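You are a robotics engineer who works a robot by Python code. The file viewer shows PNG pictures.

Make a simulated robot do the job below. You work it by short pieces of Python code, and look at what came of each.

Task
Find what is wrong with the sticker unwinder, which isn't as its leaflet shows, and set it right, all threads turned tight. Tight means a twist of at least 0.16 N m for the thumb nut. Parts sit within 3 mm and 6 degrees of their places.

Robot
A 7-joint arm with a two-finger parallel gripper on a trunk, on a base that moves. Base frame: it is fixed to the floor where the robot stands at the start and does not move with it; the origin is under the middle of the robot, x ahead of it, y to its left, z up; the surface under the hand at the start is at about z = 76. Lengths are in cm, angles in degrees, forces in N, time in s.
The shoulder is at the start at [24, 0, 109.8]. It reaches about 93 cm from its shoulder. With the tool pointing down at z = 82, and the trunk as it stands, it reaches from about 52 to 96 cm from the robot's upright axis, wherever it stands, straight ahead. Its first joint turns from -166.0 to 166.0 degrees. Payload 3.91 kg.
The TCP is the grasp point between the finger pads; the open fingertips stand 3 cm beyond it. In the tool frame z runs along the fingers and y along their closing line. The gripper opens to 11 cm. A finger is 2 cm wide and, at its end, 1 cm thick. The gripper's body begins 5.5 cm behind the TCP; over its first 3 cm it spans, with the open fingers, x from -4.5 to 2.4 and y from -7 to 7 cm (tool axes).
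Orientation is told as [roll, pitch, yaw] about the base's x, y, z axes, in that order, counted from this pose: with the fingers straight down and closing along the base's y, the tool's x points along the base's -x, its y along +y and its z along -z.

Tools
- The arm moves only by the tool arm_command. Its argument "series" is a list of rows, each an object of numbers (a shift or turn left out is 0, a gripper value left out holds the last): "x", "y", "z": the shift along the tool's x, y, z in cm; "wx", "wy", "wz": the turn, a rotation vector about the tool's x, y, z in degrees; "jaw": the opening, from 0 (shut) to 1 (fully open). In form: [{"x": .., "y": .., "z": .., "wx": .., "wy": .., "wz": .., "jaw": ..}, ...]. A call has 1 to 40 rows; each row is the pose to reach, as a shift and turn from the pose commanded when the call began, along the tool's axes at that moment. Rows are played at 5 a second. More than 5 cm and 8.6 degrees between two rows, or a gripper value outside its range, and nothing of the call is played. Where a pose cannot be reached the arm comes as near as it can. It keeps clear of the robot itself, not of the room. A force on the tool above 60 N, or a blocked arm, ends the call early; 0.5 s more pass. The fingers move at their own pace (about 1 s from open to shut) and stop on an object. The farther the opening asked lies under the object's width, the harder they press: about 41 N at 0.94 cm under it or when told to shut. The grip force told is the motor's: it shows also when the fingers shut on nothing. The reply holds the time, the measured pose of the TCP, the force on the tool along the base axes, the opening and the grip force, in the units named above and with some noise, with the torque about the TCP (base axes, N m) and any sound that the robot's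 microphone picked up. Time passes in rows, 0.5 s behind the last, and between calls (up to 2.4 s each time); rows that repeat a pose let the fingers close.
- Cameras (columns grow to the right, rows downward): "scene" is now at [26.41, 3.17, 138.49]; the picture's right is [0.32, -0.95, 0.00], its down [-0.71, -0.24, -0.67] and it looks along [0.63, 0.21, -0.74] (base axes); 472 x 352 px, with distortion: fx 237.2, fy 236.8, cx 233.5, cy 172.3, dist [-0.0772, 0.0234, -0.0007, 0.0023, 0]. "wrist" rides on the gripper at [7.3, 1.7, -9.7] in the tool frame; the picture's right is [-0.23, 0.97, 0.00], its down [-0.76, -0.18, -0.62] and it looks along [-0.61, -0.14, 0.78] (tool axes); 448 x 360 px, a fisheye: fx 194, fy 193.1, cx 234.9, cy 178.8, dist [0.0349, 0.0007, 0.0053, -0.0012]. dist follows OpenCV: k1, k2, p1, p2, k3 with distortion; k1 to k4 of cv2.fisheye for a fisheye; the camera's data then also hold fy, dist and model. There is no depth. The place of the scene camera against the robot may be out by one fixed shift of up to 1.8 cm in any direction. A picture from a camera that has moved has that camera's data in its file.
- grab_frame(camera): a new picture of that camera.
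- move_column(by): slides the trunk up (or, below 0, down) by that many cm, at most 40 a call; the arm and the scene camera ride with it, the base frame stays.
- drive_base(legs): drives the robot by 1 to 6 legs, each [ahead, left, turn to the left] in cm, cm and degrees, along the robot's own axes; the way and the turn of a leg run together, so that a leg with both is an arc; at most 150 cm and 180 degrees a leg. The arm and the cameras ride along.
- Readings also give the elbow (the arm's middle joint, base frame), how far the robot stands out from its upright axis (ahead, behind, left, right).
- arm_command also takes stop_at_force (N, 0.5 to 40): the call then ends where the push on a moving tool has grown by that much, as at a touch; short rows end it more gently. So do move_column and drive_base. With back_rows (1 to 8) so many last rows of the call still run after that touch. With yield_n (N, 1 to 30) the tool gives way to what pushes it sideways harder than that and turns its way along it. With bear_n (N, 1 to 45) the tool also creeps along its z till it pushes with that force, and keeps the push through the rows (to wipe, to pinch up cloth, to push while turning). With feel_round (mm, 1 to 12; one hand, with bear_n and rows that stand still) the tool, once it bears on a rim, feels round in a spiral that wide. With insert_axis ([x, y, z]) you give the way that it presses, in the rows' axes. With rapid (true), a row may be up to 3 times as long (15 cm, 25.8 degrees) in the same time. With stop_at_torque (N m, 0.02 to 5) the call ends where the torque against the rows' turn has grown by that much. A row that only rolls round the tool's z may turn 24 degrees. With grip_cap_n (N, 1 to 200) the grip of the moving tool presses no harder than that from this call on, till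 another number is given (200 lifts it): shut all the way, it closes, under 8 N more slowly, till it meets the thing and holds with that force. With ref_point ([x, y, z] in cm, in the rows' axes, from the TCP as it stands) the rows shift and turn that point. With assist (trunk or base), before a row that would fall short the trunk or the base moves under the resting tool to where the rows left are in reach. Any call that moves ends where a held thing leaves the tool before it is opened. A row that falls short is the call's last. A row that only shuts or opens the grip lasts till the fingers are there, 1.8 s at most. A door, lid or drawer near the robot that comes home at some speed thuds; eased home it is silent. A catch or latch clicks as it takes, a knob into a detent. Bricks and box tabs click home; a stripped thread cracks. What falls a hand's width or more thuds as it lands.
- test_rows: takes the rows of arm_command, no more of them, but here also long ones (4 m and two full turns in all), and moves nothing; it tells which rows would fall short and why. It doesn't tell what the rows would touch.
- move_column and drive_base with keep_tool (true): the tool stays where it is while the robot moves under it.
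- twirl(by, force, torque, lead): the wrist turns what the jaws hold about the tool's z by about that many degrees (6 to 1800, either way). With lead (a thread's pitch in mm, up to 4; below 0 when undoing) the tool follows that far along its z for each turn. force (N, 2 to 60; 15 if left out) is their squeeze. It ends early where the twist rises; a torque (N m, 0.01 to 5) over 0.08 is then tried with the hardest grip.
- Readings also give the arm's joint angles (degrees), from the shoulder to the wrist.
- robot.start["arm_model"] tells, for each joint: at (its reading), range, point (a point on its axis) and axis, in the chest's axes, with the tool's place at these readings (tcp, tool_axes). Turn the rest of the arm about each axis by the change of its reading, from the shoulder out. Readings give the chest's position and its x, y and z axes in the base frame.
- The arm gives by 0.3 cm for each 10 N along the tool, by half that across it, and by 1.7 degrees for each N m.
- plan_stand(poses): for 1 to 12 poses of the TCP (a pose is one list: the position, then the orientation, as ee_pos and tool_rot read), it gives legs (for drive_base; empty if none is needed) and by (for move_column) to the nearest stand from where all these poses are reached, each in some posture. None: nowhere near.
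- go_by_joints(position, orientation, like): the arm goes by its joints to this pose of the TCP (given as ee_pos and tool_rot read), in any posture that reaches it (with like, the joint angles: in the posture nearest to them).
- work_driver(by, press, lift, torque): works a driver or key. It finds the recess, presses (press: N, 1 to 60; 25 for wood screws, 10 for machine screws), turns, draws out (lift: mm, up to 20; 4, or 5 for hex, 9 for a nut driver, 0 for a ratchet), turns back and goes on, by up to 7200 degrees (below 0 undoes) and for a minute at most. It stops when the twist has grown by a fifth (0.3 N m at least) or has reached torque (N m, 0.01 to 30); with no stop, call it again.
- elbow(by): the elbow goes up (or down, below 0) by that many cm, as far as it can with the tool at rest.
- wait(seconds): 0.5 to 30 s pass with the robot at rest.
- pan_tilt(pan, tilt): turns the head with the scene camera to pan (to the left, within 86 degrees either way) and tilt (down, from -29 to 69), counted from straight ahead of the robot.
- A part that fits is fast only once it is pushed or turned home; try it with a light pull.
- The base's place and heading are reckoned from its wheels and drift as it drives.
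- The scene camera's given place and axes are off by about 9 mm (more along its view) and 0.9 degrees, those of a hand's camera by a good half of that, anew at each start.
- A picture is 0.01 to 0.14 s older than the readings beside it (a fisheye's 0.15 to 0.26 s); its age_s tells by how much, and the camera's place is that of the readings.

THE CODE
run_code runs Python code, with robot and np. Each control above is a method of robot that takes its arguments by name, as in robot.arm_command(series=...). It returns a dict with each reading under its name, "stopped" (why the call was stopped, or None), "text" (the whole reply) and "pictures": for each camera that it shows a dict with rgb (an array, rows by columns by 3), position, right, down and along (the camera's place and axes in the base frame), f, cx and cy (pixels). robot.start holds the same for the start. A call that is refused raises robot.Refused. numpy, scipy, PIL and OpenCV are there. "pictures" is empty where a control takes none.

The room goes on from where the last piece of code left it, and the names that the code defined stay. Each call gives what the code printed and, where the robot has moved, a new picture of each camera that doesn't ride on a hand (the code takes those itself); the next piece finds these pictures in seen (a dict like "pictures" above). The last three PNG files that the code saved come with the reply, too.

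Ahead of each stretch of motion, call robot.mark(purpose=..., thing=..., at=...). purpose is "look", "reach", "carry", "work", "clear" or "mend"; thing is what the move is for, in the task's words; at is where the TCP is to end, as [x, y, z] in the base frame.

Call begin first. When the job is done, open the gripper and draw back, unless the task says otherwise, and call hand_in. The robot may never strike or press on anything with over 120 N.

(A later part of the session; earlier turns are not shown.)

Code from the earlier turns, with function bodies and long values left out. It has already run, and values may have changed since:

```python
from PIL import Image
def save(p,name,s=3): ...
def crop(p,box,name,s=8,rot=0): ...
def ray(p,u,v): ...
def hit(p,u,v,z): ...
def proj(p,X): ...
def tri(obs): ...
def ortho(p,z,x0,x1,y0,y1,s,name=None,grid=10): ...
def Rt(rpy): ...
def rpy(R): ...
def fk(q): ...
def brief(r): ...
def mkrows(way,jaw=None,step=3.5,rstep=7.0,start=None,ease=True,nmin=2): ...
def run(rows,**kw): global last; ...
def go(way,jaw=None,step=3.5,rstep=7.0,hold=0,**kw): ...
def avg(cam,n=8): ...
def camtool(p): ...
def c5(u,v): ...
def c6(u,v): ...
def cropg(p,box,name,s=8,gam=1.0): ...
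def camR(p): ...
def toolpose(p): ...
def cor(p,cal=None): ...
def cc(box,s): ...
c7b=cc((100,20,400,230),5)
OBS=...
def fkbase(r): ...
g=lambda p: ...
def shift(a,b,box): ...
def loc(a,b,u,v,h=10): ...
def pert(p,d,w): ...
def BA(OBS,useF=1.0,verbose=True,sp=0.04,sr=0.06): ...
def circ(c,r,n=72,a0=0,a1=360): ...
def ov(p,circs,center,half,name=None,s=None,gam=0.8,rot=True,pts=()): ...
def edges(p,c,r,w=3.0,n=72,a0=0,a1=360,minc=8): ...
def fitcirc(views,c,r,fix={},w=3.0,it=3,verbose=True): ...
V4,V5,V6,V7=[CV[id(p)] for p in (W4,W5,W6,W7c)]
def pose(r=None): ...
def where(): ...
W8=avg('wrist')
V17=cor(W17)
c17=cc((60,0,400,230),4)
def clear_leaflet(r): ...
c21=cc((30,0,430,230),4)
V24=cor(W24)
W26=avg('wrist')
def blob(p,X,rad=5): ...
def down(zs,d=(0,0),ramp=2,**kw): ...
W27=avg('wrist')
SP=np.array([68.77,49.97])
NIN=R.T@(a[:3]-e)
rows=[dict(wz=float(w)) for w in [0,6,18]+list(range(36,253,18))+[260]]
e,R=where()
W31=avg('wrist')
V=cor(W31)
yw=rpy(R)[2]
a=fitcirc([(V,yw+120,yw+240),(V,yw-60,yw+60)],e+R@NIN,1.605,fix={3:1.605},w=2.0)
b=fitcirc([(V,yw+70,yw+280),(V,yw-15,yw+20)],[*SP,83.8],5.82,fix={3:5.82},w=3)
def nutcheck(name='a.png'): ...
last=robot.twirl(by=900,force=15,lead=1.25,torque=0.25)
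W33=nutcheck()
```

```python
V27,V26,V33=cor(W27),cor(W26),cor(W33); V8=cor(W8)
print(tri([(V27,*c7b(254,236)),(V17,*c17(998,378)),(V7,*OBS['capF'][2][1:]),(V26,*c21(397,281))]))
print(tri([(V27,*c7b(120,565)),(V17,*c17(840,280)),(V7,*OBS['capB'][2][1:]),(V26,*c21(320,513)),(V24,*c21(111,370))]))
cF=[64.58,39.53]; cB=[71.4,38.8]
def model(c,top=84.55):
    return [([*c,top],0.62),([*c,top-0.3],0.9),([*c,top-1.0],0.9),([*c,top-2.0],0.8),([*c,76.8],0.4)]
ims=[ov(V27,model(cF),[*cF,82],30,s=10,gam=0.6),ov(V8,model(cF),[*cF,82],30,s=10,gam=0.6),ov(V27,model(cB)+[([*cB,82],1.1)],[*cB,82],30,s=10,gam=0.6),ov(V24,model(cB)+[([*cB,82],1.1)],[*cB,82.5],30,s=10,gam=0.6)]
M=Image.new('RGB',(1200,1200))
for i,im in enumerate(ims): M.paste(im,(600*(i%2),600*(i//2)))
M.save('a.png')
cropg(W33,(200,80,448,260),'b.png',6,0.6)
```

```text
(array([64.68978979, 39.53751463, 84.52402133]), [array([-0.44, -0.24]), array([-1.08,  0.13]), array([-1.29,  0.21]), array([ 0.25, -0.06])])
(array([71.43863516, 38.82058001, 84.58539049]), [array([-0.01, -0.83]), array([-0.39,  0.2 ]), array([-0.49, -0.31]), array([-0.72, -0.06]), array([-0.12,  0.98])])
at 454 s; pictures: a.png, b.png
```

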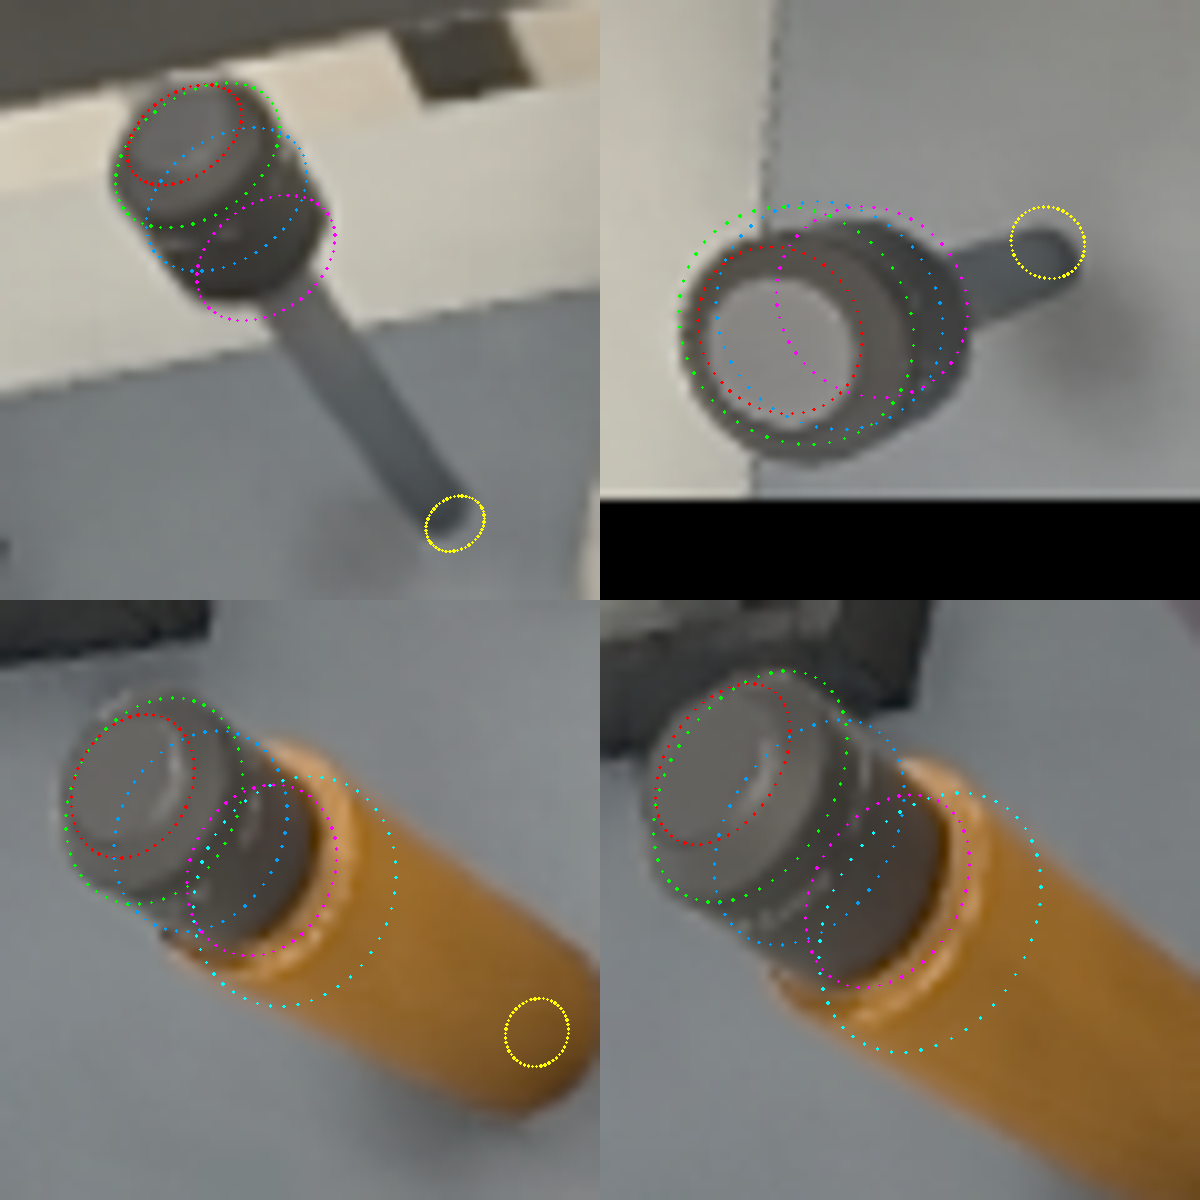

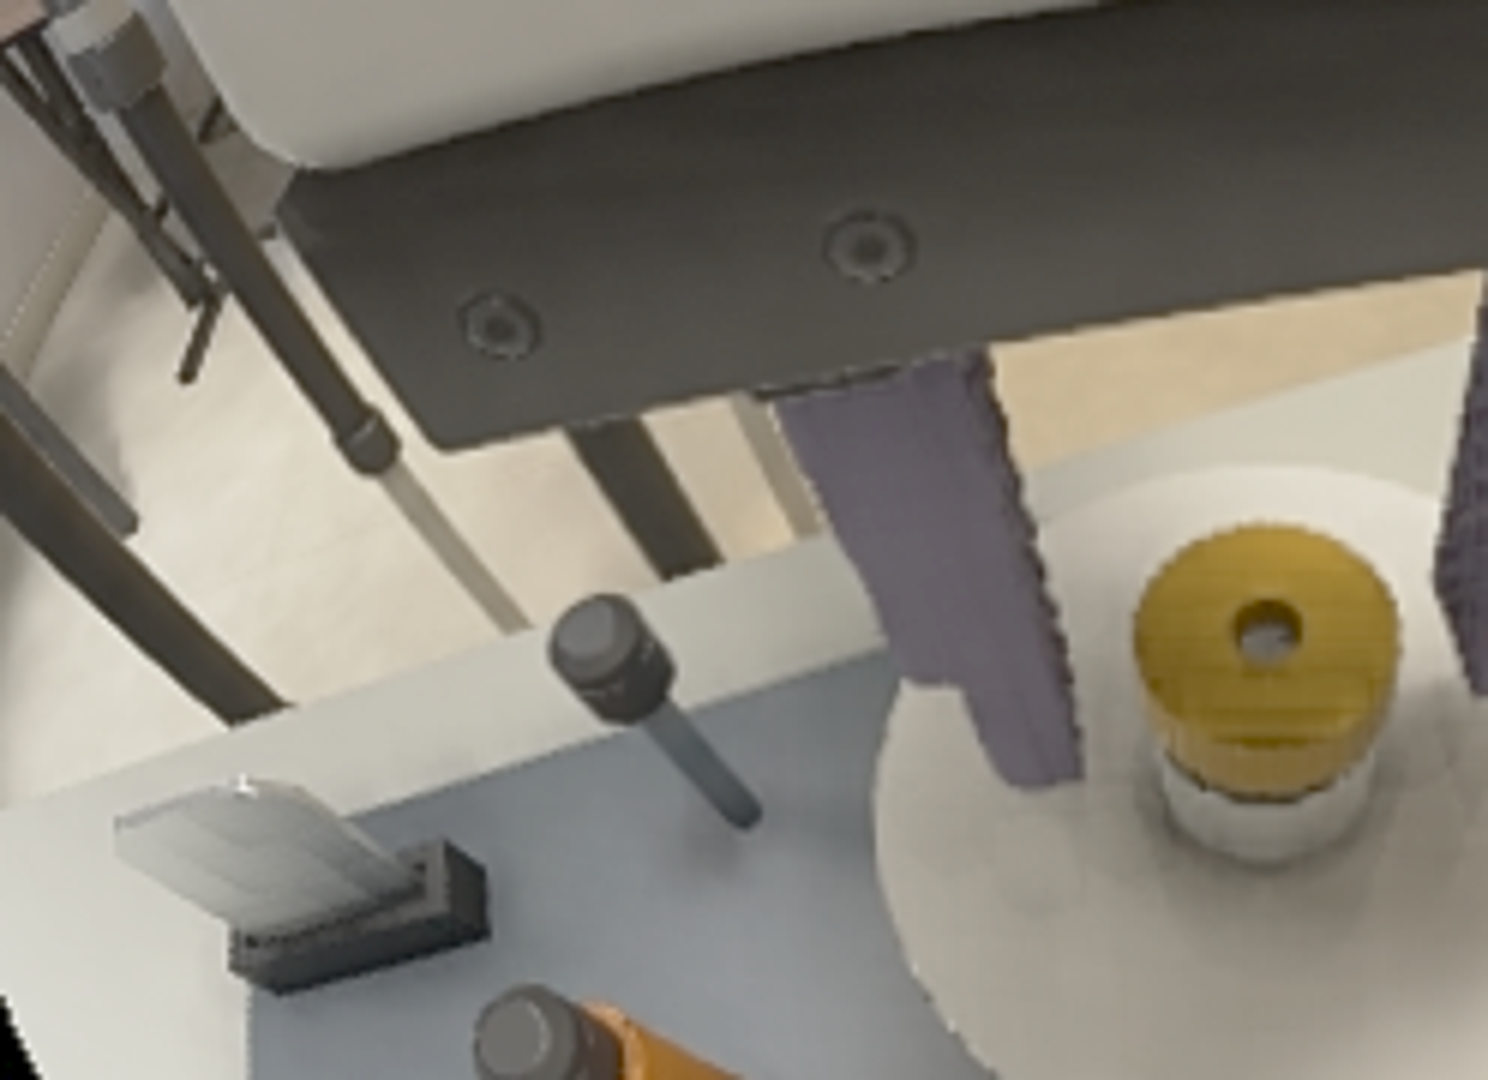

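```python
cF=np.array([64.66,39.50]); Y=130
robot.mark(purpose='reach',thing='black cap of the front pin',at=[*cF,86.1])
rows=mkrows([([68.7,49.8,92],[0,0,178]),([66.5,44.5,93],[0,0,150]),([*cF,90],[0,0,Y]),([*cF,86.25],[0,0,Y])],step=2.6)
for i,r_ in enumerate(rows): r_['jaw']=0.43 if i<3 else 0.31
run(rows+[rows[-1]]*2)
e,R=where()
W34=avg('wrist');V=cor(W34)
ov(V,model(cF),[*cF,83.5],40,'a.png',gam=0.6,pts=[e+R@[sx*.92,sy*(1.7+.08),3] for sx in(1,-1) for sy in (1,-1)])
```

```text
{'stopped': None, 'ee_pos': [66.33, 44.05, 92.8], 'tool_rot': [-0.1, 0.0, 148.0], 'contact_force': [-0.9, 0.6, -1.2], 'torque': [-0.02, 0.01, 0.0], 'gripper_width': 3.36, 'grip_force': 0.0, 'joint angles': [-117.9, 110.7, 105.3, 128.2, 82.2, 65.6, 31.3], 'elbow': [33.18, 41.14, 127.67]} chest z 115.83
  >> ["out of reach, approached as far as the arm can: row 7 (row 7: the arm would meet the robot's body; short by 0.6 cm and 2.0 degrees)", "joints allow a turn about the tool's z of: [0.0, -10.0]"]
TCP [66.15 43.93 92.88] [-1.2000e-01  2.0000e-02  1.4807e+02]
at 455 s; pictures: scene, a.png
```

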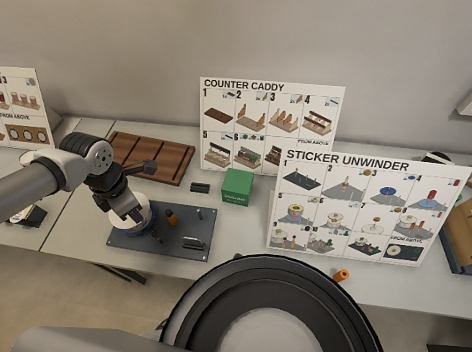

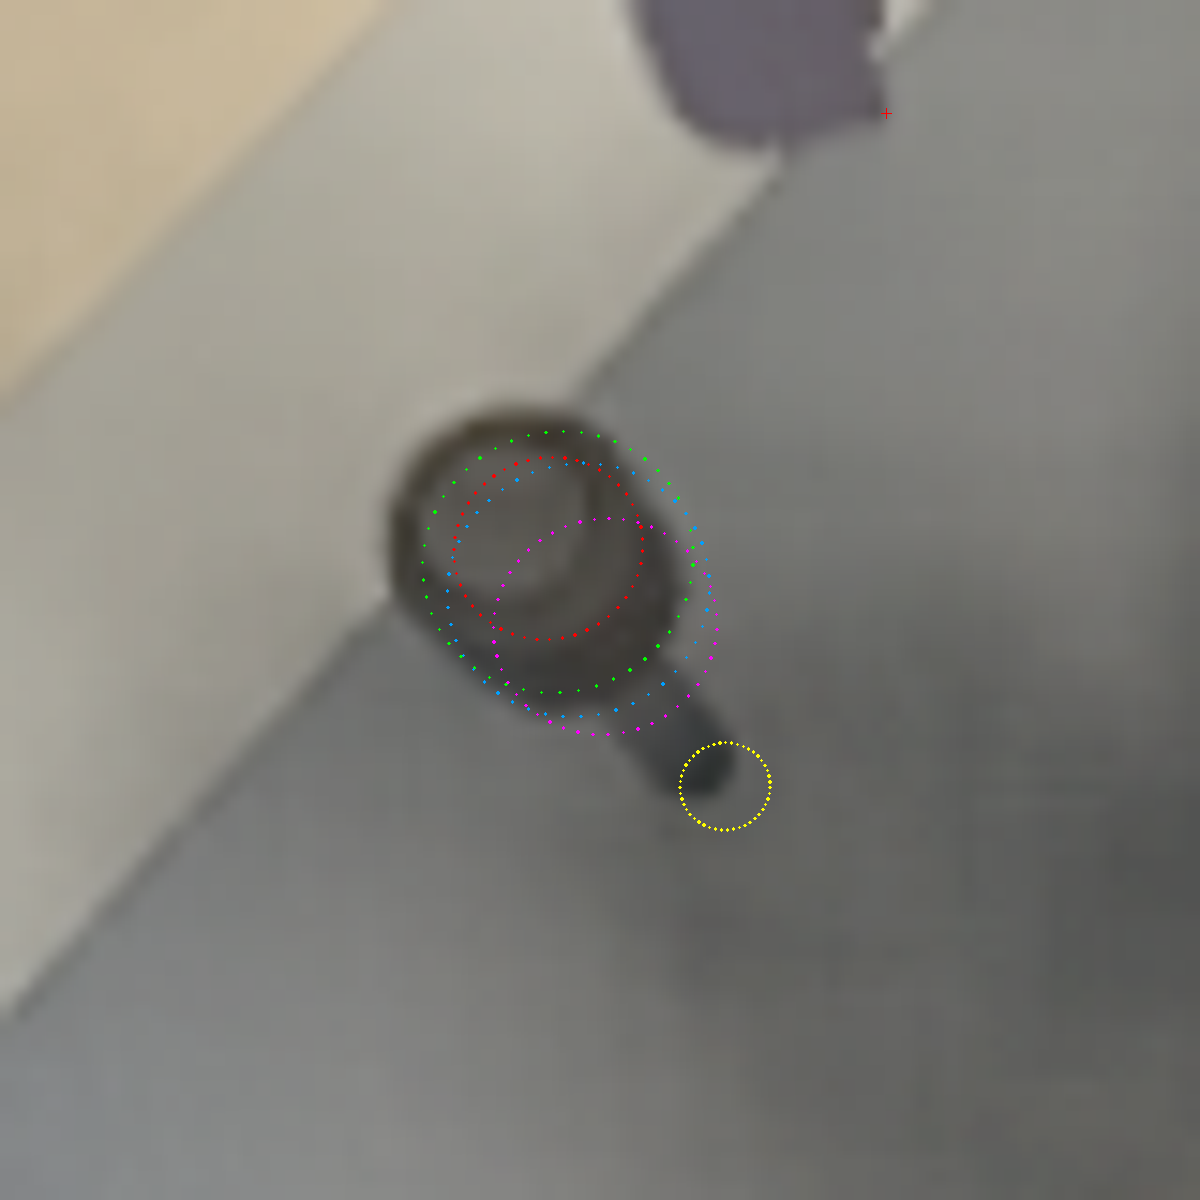

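```python
last=robot.drive_base(legs=[[-10.3,6.4,0]],keep_tool=True); brief(last); print(last['robot x, y, heading'])
e,R=where()
rows=mkrows([([*cF,90],[0,0,Y]),([*cF,86.25],[0,0,Y])],step=2.6)
print(robot.test_rows(series=rows)['text'])
W35=avg('wrist');V=cor(W35)
ov(V,model(cF),[*cF,83.5],40,'a.png',gam=0.6); cropg(W35,(30,0,430,230),'b.png',4,0.7)
```

```text
{'stopped': None, 'ee_pos': [66.18, 43.92, 92.65], 'tool_rot': [0.0, 0.1, 148.1], 'contact_force': [-0.7, -0.3, 0.1], 'torque': [0.01, -0.03, 0.01], 'gripper_width': 3.36, 'grip_force': 0.1, 'joint angles': [-98.4, 109.2, 105.1, 124.3, 81.7, 67.1, 15.4], 'elbow': [33.25, 49.9, 126.58]} chest z 115.81
[13.97, 13.95, 5.2]
TCP [66.23 44.03 92.98] [-1.5000e-01  4.0000e-02  1.4813e+02]
every row is in reach
at 458 s; pictures: scene, a.png, b.png
```

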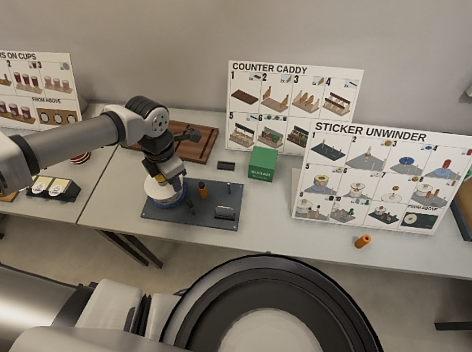

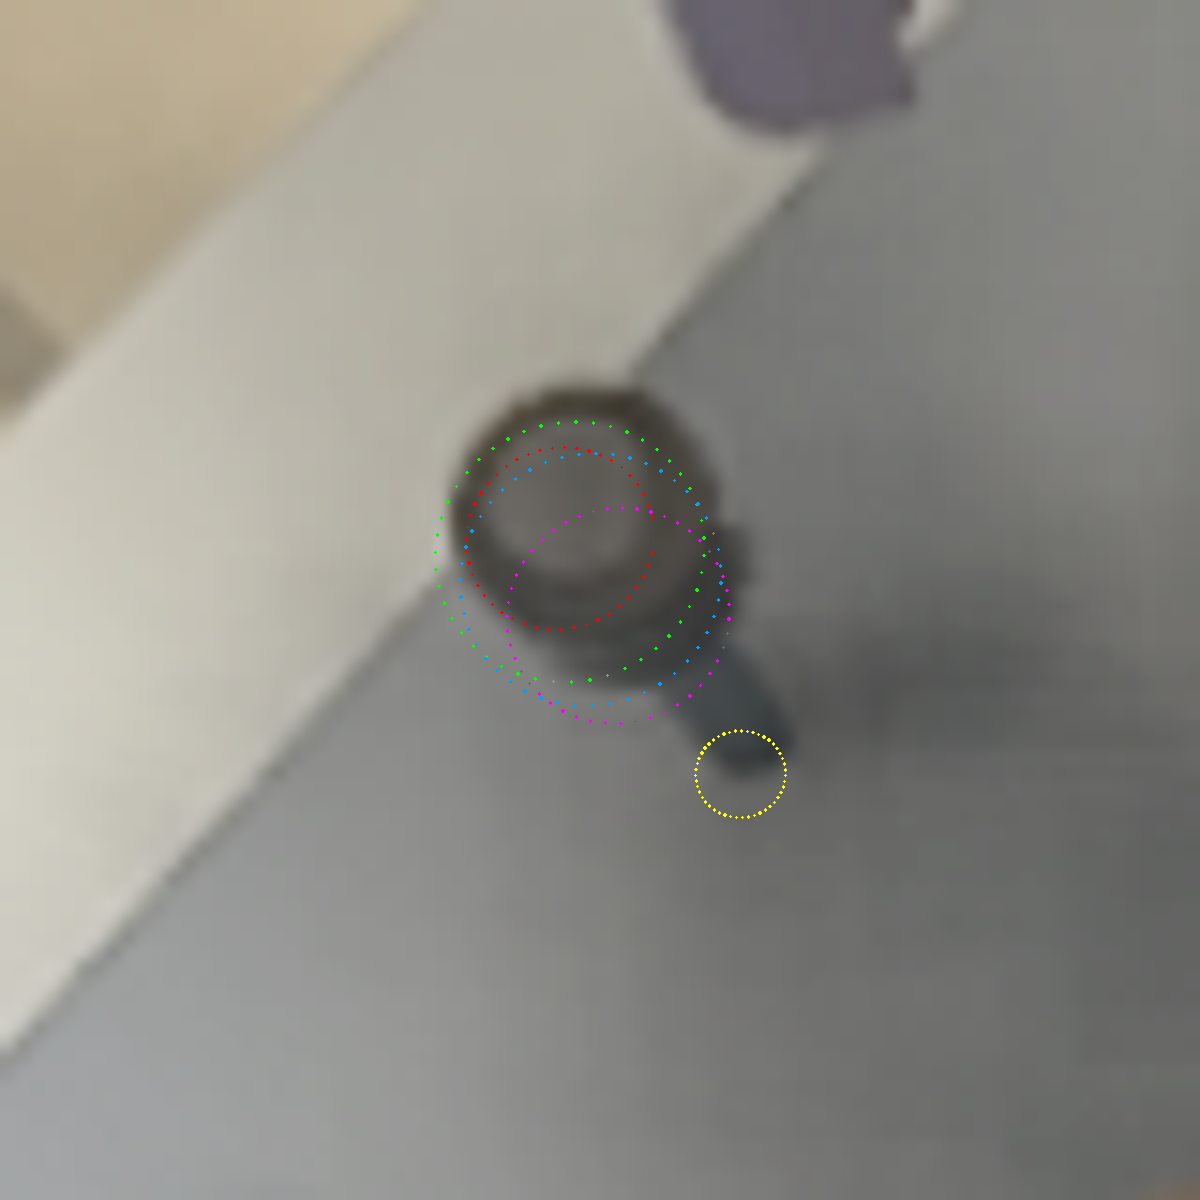

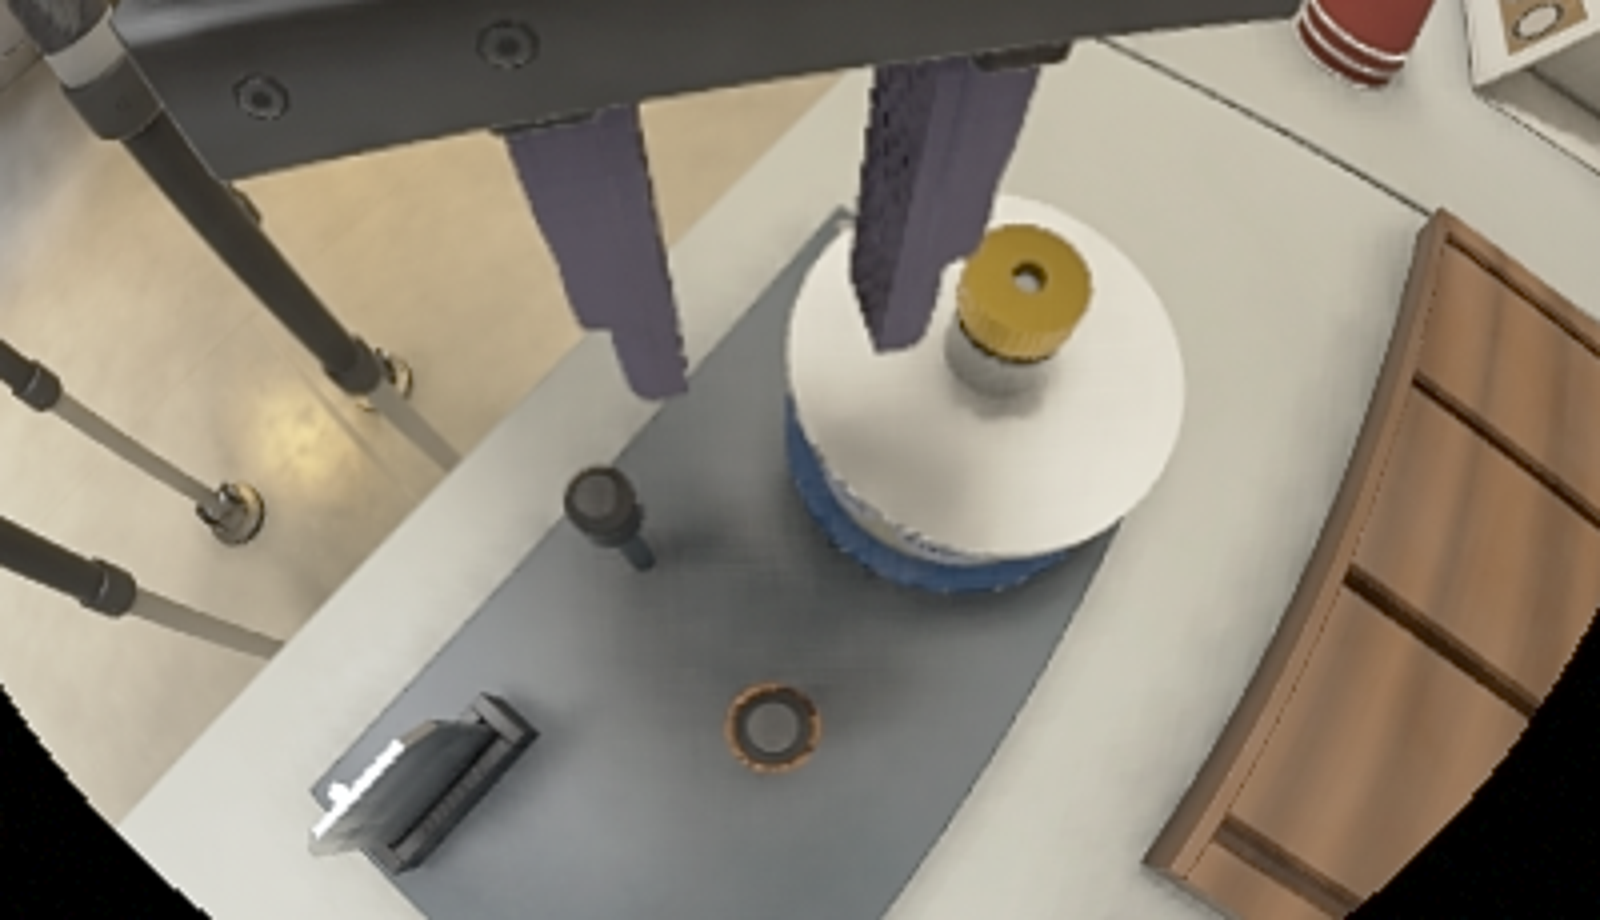

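```python
uv=proj(V,[*cF,83.5])[0]; u0,v0=int(uv[0]-40),int(uv[1]-40)
cap=hit(V,u0+80-568/15-.5,v0+80-497/15-.5,84.55); print(cap)
print('back cap',hit(V,*c21(773,727),84.55),'nut',hit(V,*c21(1029,275),87.5))
cF=cap[:2].copy()
go([([*cF,89.5],[0,0,Y]),([*cF,86.25],[0,0,Y])],step=2.2,hold=2)
e,R=where()
W36=avg('wrist');V=cor(W36)
def model(c,top=84.55):
    return [([*c,top],0.55),([*c,top-0.35],0.85),([*c,top-1.7],0.85),([*c,76.8],0.35)]
ov(V,model(cF),[*cF,83.5],40,'a.png',gam=0.6,pts=[e+R@[sx*.92,sy*(1.7+.08),3] for sx in(1,-1) for sy in (1,-1)])
```

```text
[64.48016372 39.71735648 84.55      ]
back cap [71.31271861 39.0239876  84.55      ] nut [68.63849245 50.42531257 87.5       ]
{'stopped': None, 'ee_pos': [64.28, 39.52, 86.1], 'tool_rot': [0.3, -0.3, 130.0], 'contact_force': [-0.4, -0.7, 0.1], 'torque': [-0.03, 0.0, -0.01], 'gripper_width': 3.36, 'grip_force': 0.0, 'joint angles': [-95.3, 104.3, 114.0, 130.0, 93.9, 62.8, 22.6], 'elbow': [34.61, 51.1, 123.41]} chest z 115.81
  >> ['mean force: [-0.02, -0.15, -0.59]', "joints allow a turn about the tool's z of: [150.0, -200.0]"]
TCP [64.59 39.41 86.01] [  0.27  -0.17 129.93]
at 460 s; pictures: scene, a.png
```

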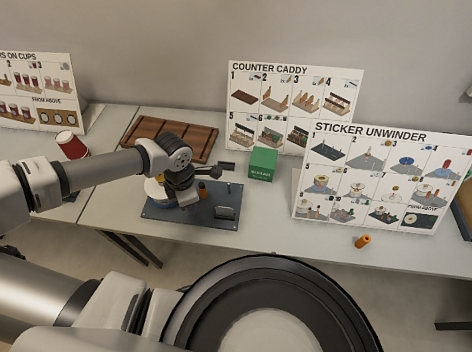

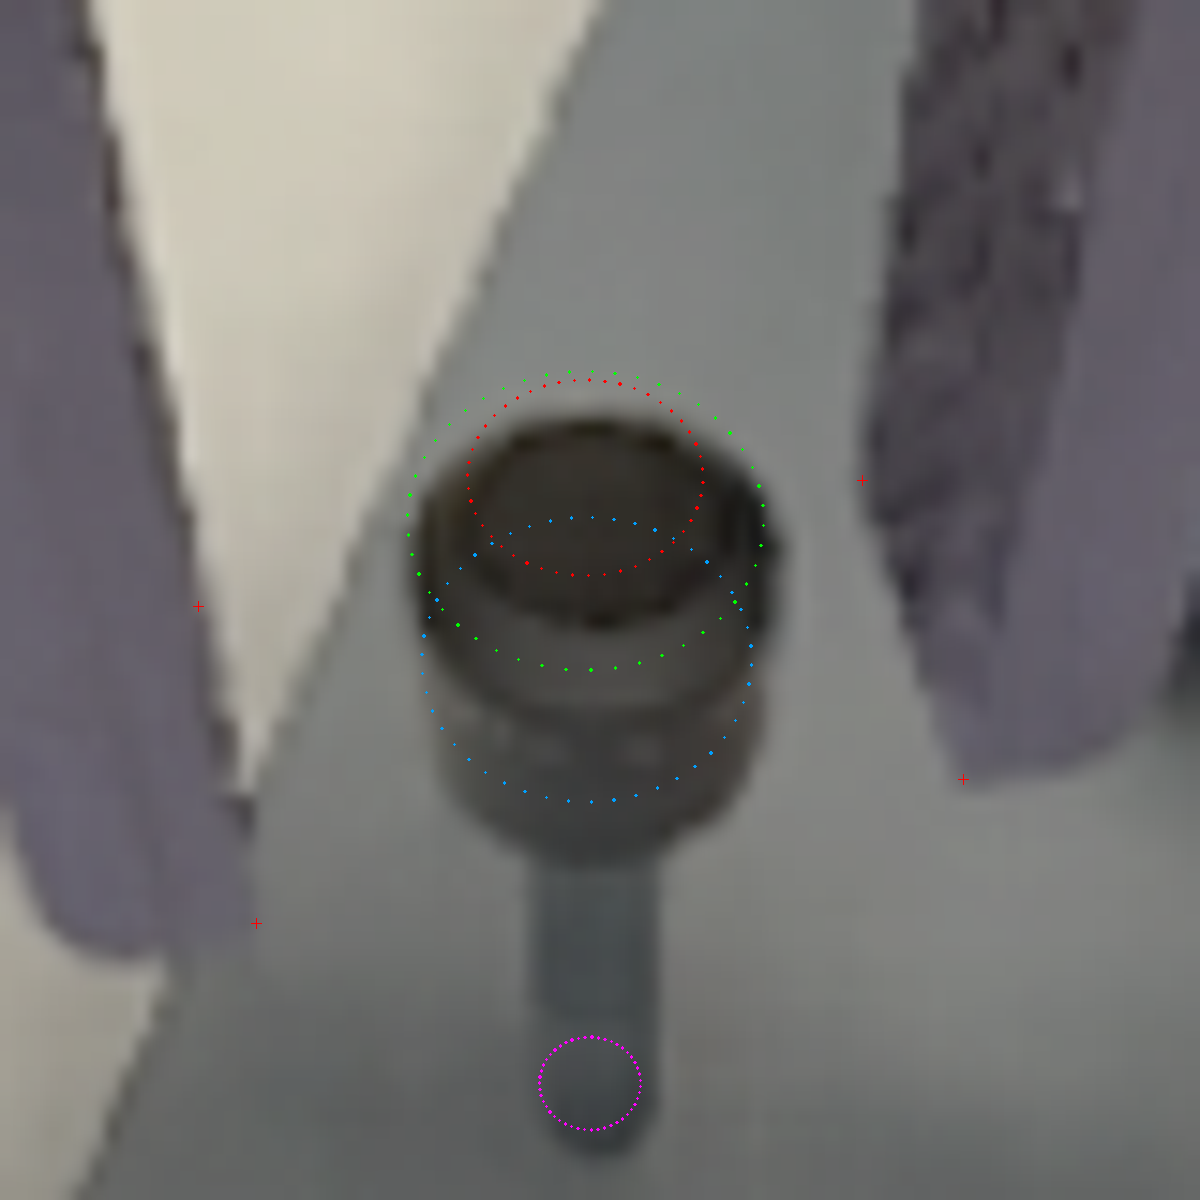

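```python
c0=cF+0.24*R[:2,0]
t=fitcirc([(V,0,360)],[*c0,84.55],0.6,fix={2:84.55},w=1.5); print('top in tool',R.T@(t[:3]-e))
m=fitcirc([(V,Y+80,Y+280)],[*c0,84.2],0.88,fix={2:84.2},w=1.5); print('rim in tool',R.T@(m[:3]-e))
bb=fitcirc([(V,Y+100,Y+260)],[*c0,76.8],0.38,fix={2:76.8,3:0.38},w=1.5); print('foot in tool',R.T@(bb[:3]-e))
ov(V,[(t[:3],t[3]),(m[:3],m[3]),([*t[:2],82.75],0.85),(bb[:3],.38)],[*cF,83.5],40,'a.png',gam=0.6)
```

```text
circle [64.636 39.529 84.55   0.62 ] n 45 med 0.22
top in tool [-0.05628841 -0.1240209   1.46365708]
circle [64.68 39.45 84.2   0.89] n 28 med 0.1
rim in tool [ 0.03369358 -0.10870333  1.81346299]
circle [64.627 39.576 76.8    0.38 ] n 32 med 0.02
foot in tool [-0.07537828 -0.18362559  9.21355558]
at 460 s; pictures: a.png
```

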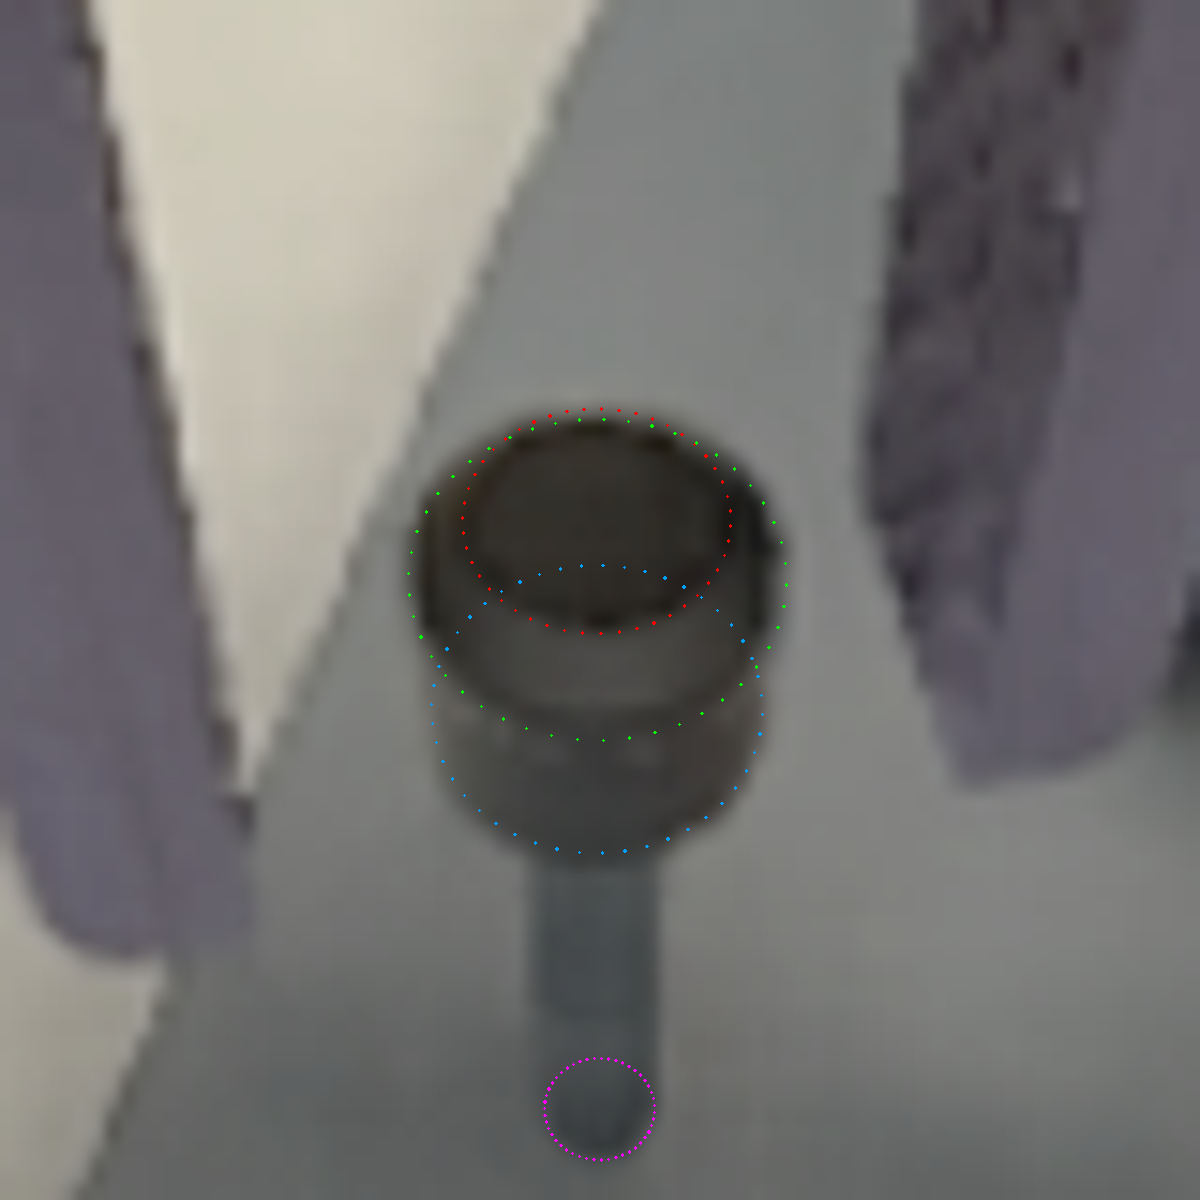

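```python
run([dict(y=-0.12,jaw=0.31),dict(y=-0.12,jaw=0.08),dict(y=-0.12,jaw=0.08),dict(y=-0.12,jaw=0.08),dict(y=-0.12,jaw=0.08)])
e,R=where(); W37=avg('wrist'); CAPGRIP=(e.copy(),R.copy())
robot.mark(purpose='work',thing='black cap of the front pin',at=[64.6,39.5,89])
down([-0.2,-0.45,-0.7,-1.0,-1.3,-1.7,-2.1,-2.5,-2.9,-3.1,-3.1,-3.1],stop_at_force=25)
e,R=where()
W38=avg('wrist');V=cor(W38)
ov(V,model([64.63,39.53]),[*cF,85],50,'a.png',gam=0.6)
```

```text
{'stopped': None, 'ee_pos': [64.65, 39.73, 86.08], 'tool_rot': [0.2, -0.2, 129.9], 'contact_force': [-1.3, -0.2, -0.2], 'torque': [0.03, -0.03, -0.05], 'gripper_width': 1.66, 'grip_force': 28.6, 'joint angles': [-95.3, 104.3, 114.0, 129.9, 94.0, 62.8, 22.7], 'elbow': [34.61, 51.1, 123.41]} chest z 115.81
  >> ['mean force: [-0.5, -0.22, 0.34]', "joints allow a turn about the tool's z of: [150.0, -200.0]"]
TCP [64.58 39.55 86.09] [ 1.2000e-01 -1.4000e-01  1.2994e+02]
{'stopped': None, 'ee_pos': [64.57, 39.74, 89.11], 'tool_rot': [0.3, -0.2, 129.9], 'contact_force': [0.5, 0.5, 0.5], 'torque': [0.01, 0.0, -0.01], 'gripper_width': 1.66, 'grip_force': 28.6, 'joint angles': [-96.9, 107.1, 109.8, 130.8, 89.1, 64.3, 24.5], 'elbow': [33.89, 50.68, 125.12]} chest z 115.81
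  >> ['mean force: [-0.04, -0.13, 0.45]', "joints allow a turn about the tool's z of: [140.0, -190.0]", 'heard: pop']
TCP [64.59 39.62 89.25] [  0.17  -0.17 129.95]
at 464 s; pictures: scene, a.png
```

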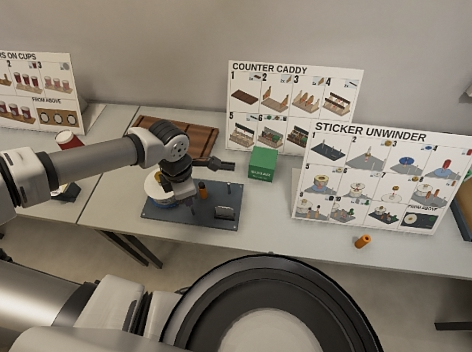

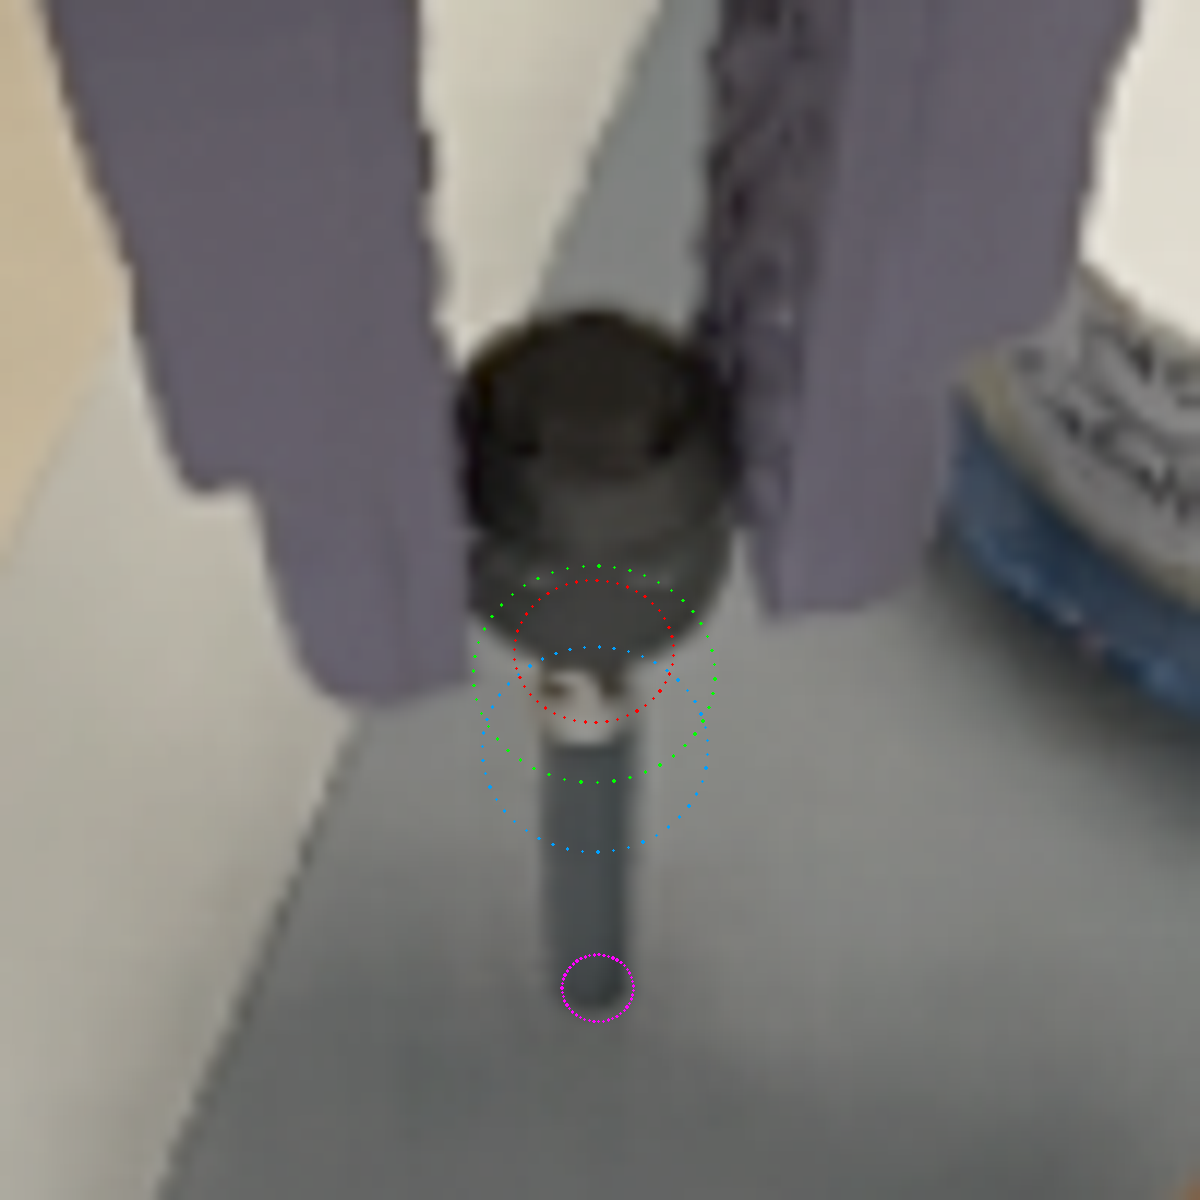

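```python
uv=proj(V,e+R@[0,0,2.2])[0]; print('cap shift px',shift(W37,W38,(int(uv[0]-9),int(uv[1]-12),int(uv[0]+9),int(uv[1]+12))))
CAPP=np.array([66.0,19.5]); Y=90
robot.mark(purpose='carry',thing='black cap of the front pin',at=[*CAPP,79.6])
r_=go([([64.8,36,90.5],[0,0,125]),([65.7,23,89.5],[0,0,98]),([*CAPP,85],[0,0,Y]),([*CAPP,81.0],[0,0,Y])],step=3)
if r_:
    down(list(np.arange(0.2,2.1,0.2)),stop_at_force=3)
    e,R=where(); W39=avg('wrist'); cropg(W39,(30,0,430,230),'b.png',4,0.7)
```

```text
cap shift px (array([0.07, 0.09], dtype=float32), 0.9575)
{'stopped': None, 'ee_pos': [65.86, 19.55, 80.97], 'tool_rot': [-0.1, 0.1, 90.1], 'contact_force': [-0.3, 0.1, -0.2], 'torque': [0.02, -0.01, 0.02], 'gripper_width': 1.66, 'grip_force': 29.1, 'joint angles': [-65.6, 95.9, 122.3, 139.1, 111.9, 64.7, 18.3], 'elbow': [52.47, 49.01, 118.13]} chest z 116.0
  >> ["joints allow a turn about the tool's z of: [170.0, -220.0]"]
{'stopped': "stopped in row 10: the force on the tool changed by as much as was asked; the commanded pose now lies on the row's line, as far along as the tool got", 'ee_pos': [65.95, 19.48, 79.16], 'tool_rot': [-0.2, 0.0, 90.1], 'contact_force': [0.0, 0.3, 1.6], 'torque': [-0.02, 0.01, -0.01], 'gripper_width': 1.66, 'grip_force': 28.8, 'joint angles': [-64.8, 94.1, 124.7, 137.5, 114.4, 64.1, 17.9], 'elbow': [53.08, 48.75, 116.63]} chest z 116.0
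  >> ["joints allow a turn about the tool's z of: [170.0, -220.0]", "stopped in row 10: the force on the tool changed by as much as was asked; the commanded pose now lies on the row's line, as far along as the tool got"]
TCP [65.96 19.46 79.18] [-1.600e-01  9.000e-02  9.018e+01]
at 470 s; pictures: scene, b.png
```

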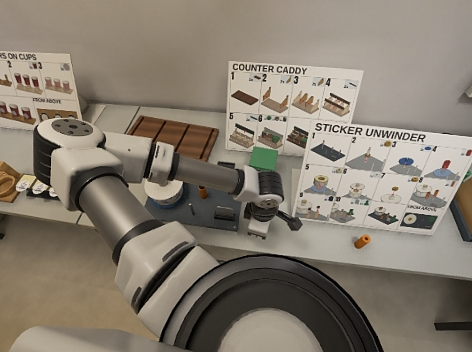

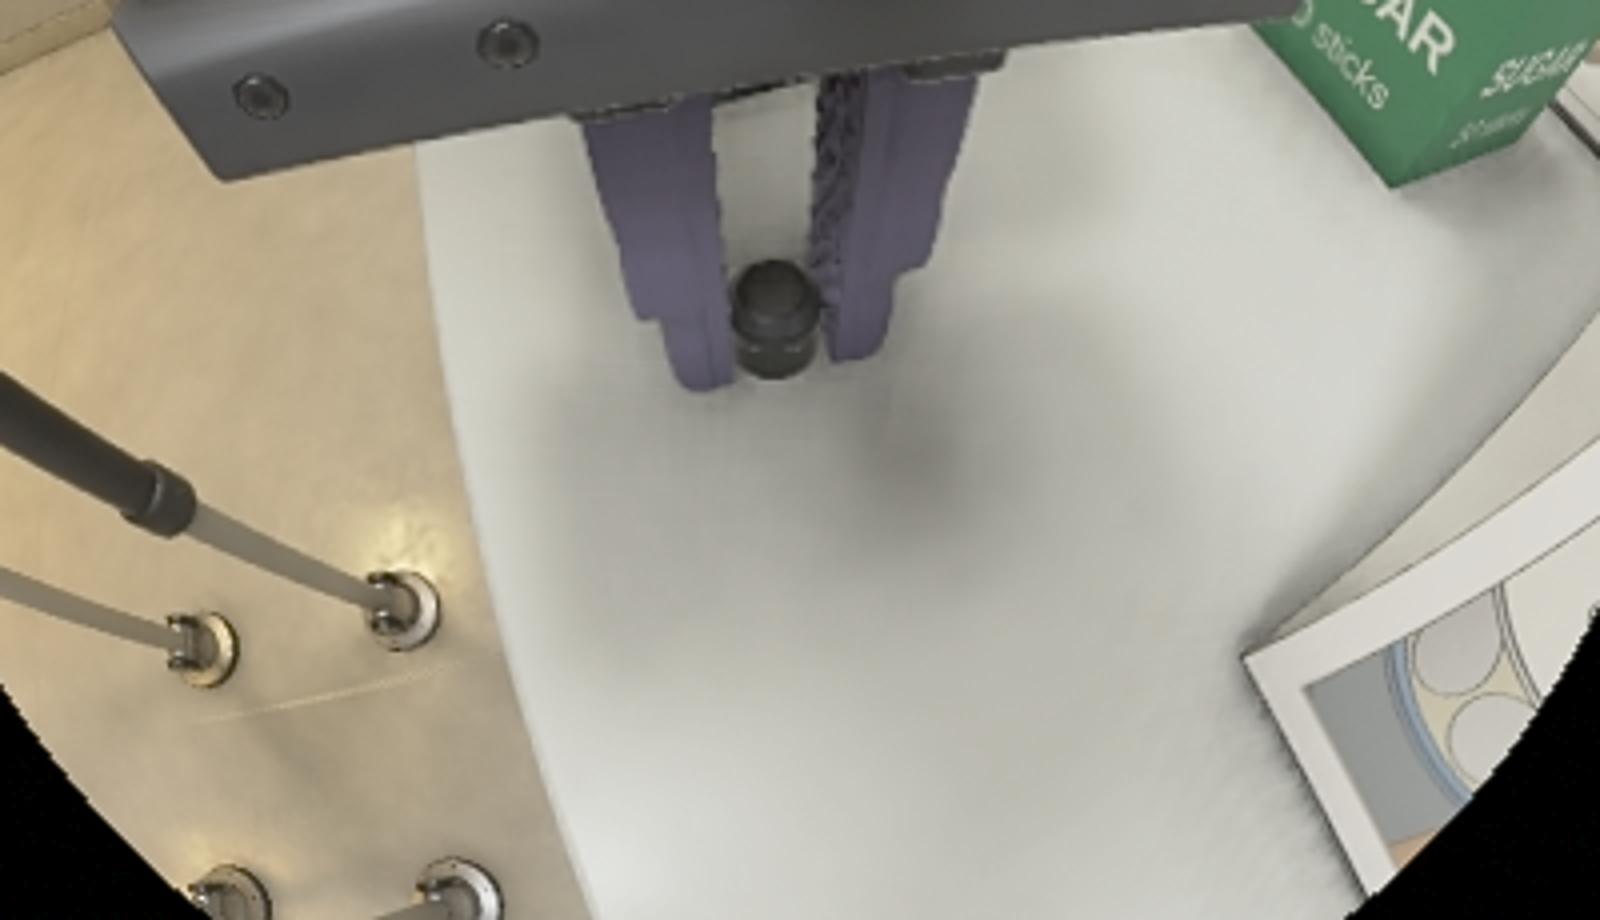

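```python
CAPSET=toolpose(W39)
robot.mark(purpose='clear',thing='black cap of the front pin',at=[*CAPP,85])
run([dict(jaw=0.36)])
W40=avg('wrist')
RO=np.array([69.5,-8.8]); Y=12
robot.mark(purpose='reach',thing='orange roller',at=[*RO,82.5])
go([([66,19.4,84],[0,0,88]),([66.5,12,89],[0,0,62]),([68.5,-4,90],[0,0,20]),([69.2,-8.3,88.5],[0,0,Y])],step=3.5,hold=2); clear_leaflet(last)
e,R=where(); W41=avg('wrist',12); V41=cor(W41); cropg(W41,(30,0,430,230),'b.png',4,0.9)
S6=avg('scene',12); crop(S6,(285,115,472,240),'a.png',8)
```

```text
{'stopped': None, 'ee_pos': [65.95, 19.48, 79.16], 'tool_rot': [-0.2, 0.1, 90.1], 'contact_force': [-0.6, -0.5, -1.3], 'torque': [-0.01, -0.01, -0.04], 'gripper_width': 3.96, 'grip_force': 0.1, 'joint angles': [-64.8, 94.1, 124.7, 137.5, 114.4, 64.1, 17.9], 'elbow': [53.08, 48.75, 116.63]} chest z 116.0
  >> ['mean force: [0.11, 0.14, -0.1]', "joints allow a turn about the tool's z of: [170.0, -220.0]"]
{'stopped': None, 'ee_pos': [69.25, -8.12, 88.33], 'tool_rot': [0.0, 0.2, 12.0], 'contact_force': [-0.8, 0.5, 0.5], 'torque': [0.02, -0.03, 0.01], 'gripper_width': 3.96, 'grip_force': 0.0, 'joint angles': [-16.6, 98.3, 106.6, 123.6, 92.0, 71.6, 67.0], 'elbow': [72.31, 25.78, 120.3]} chest z 116.0
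  >> ['mean force: [-0.18, -0.14, -0.05]', "joints allow a turn about the tool's z of: [100.0, -240.0]"]
axis distance to leaflet top: upper arm, forearm [np.float64(26.2), np.float64(20.1)]
TCP [69.24 -8.28 88.38] [-0.09  0.16 12.09]
at 474 s; pictures: scene, b.png, a.png
```

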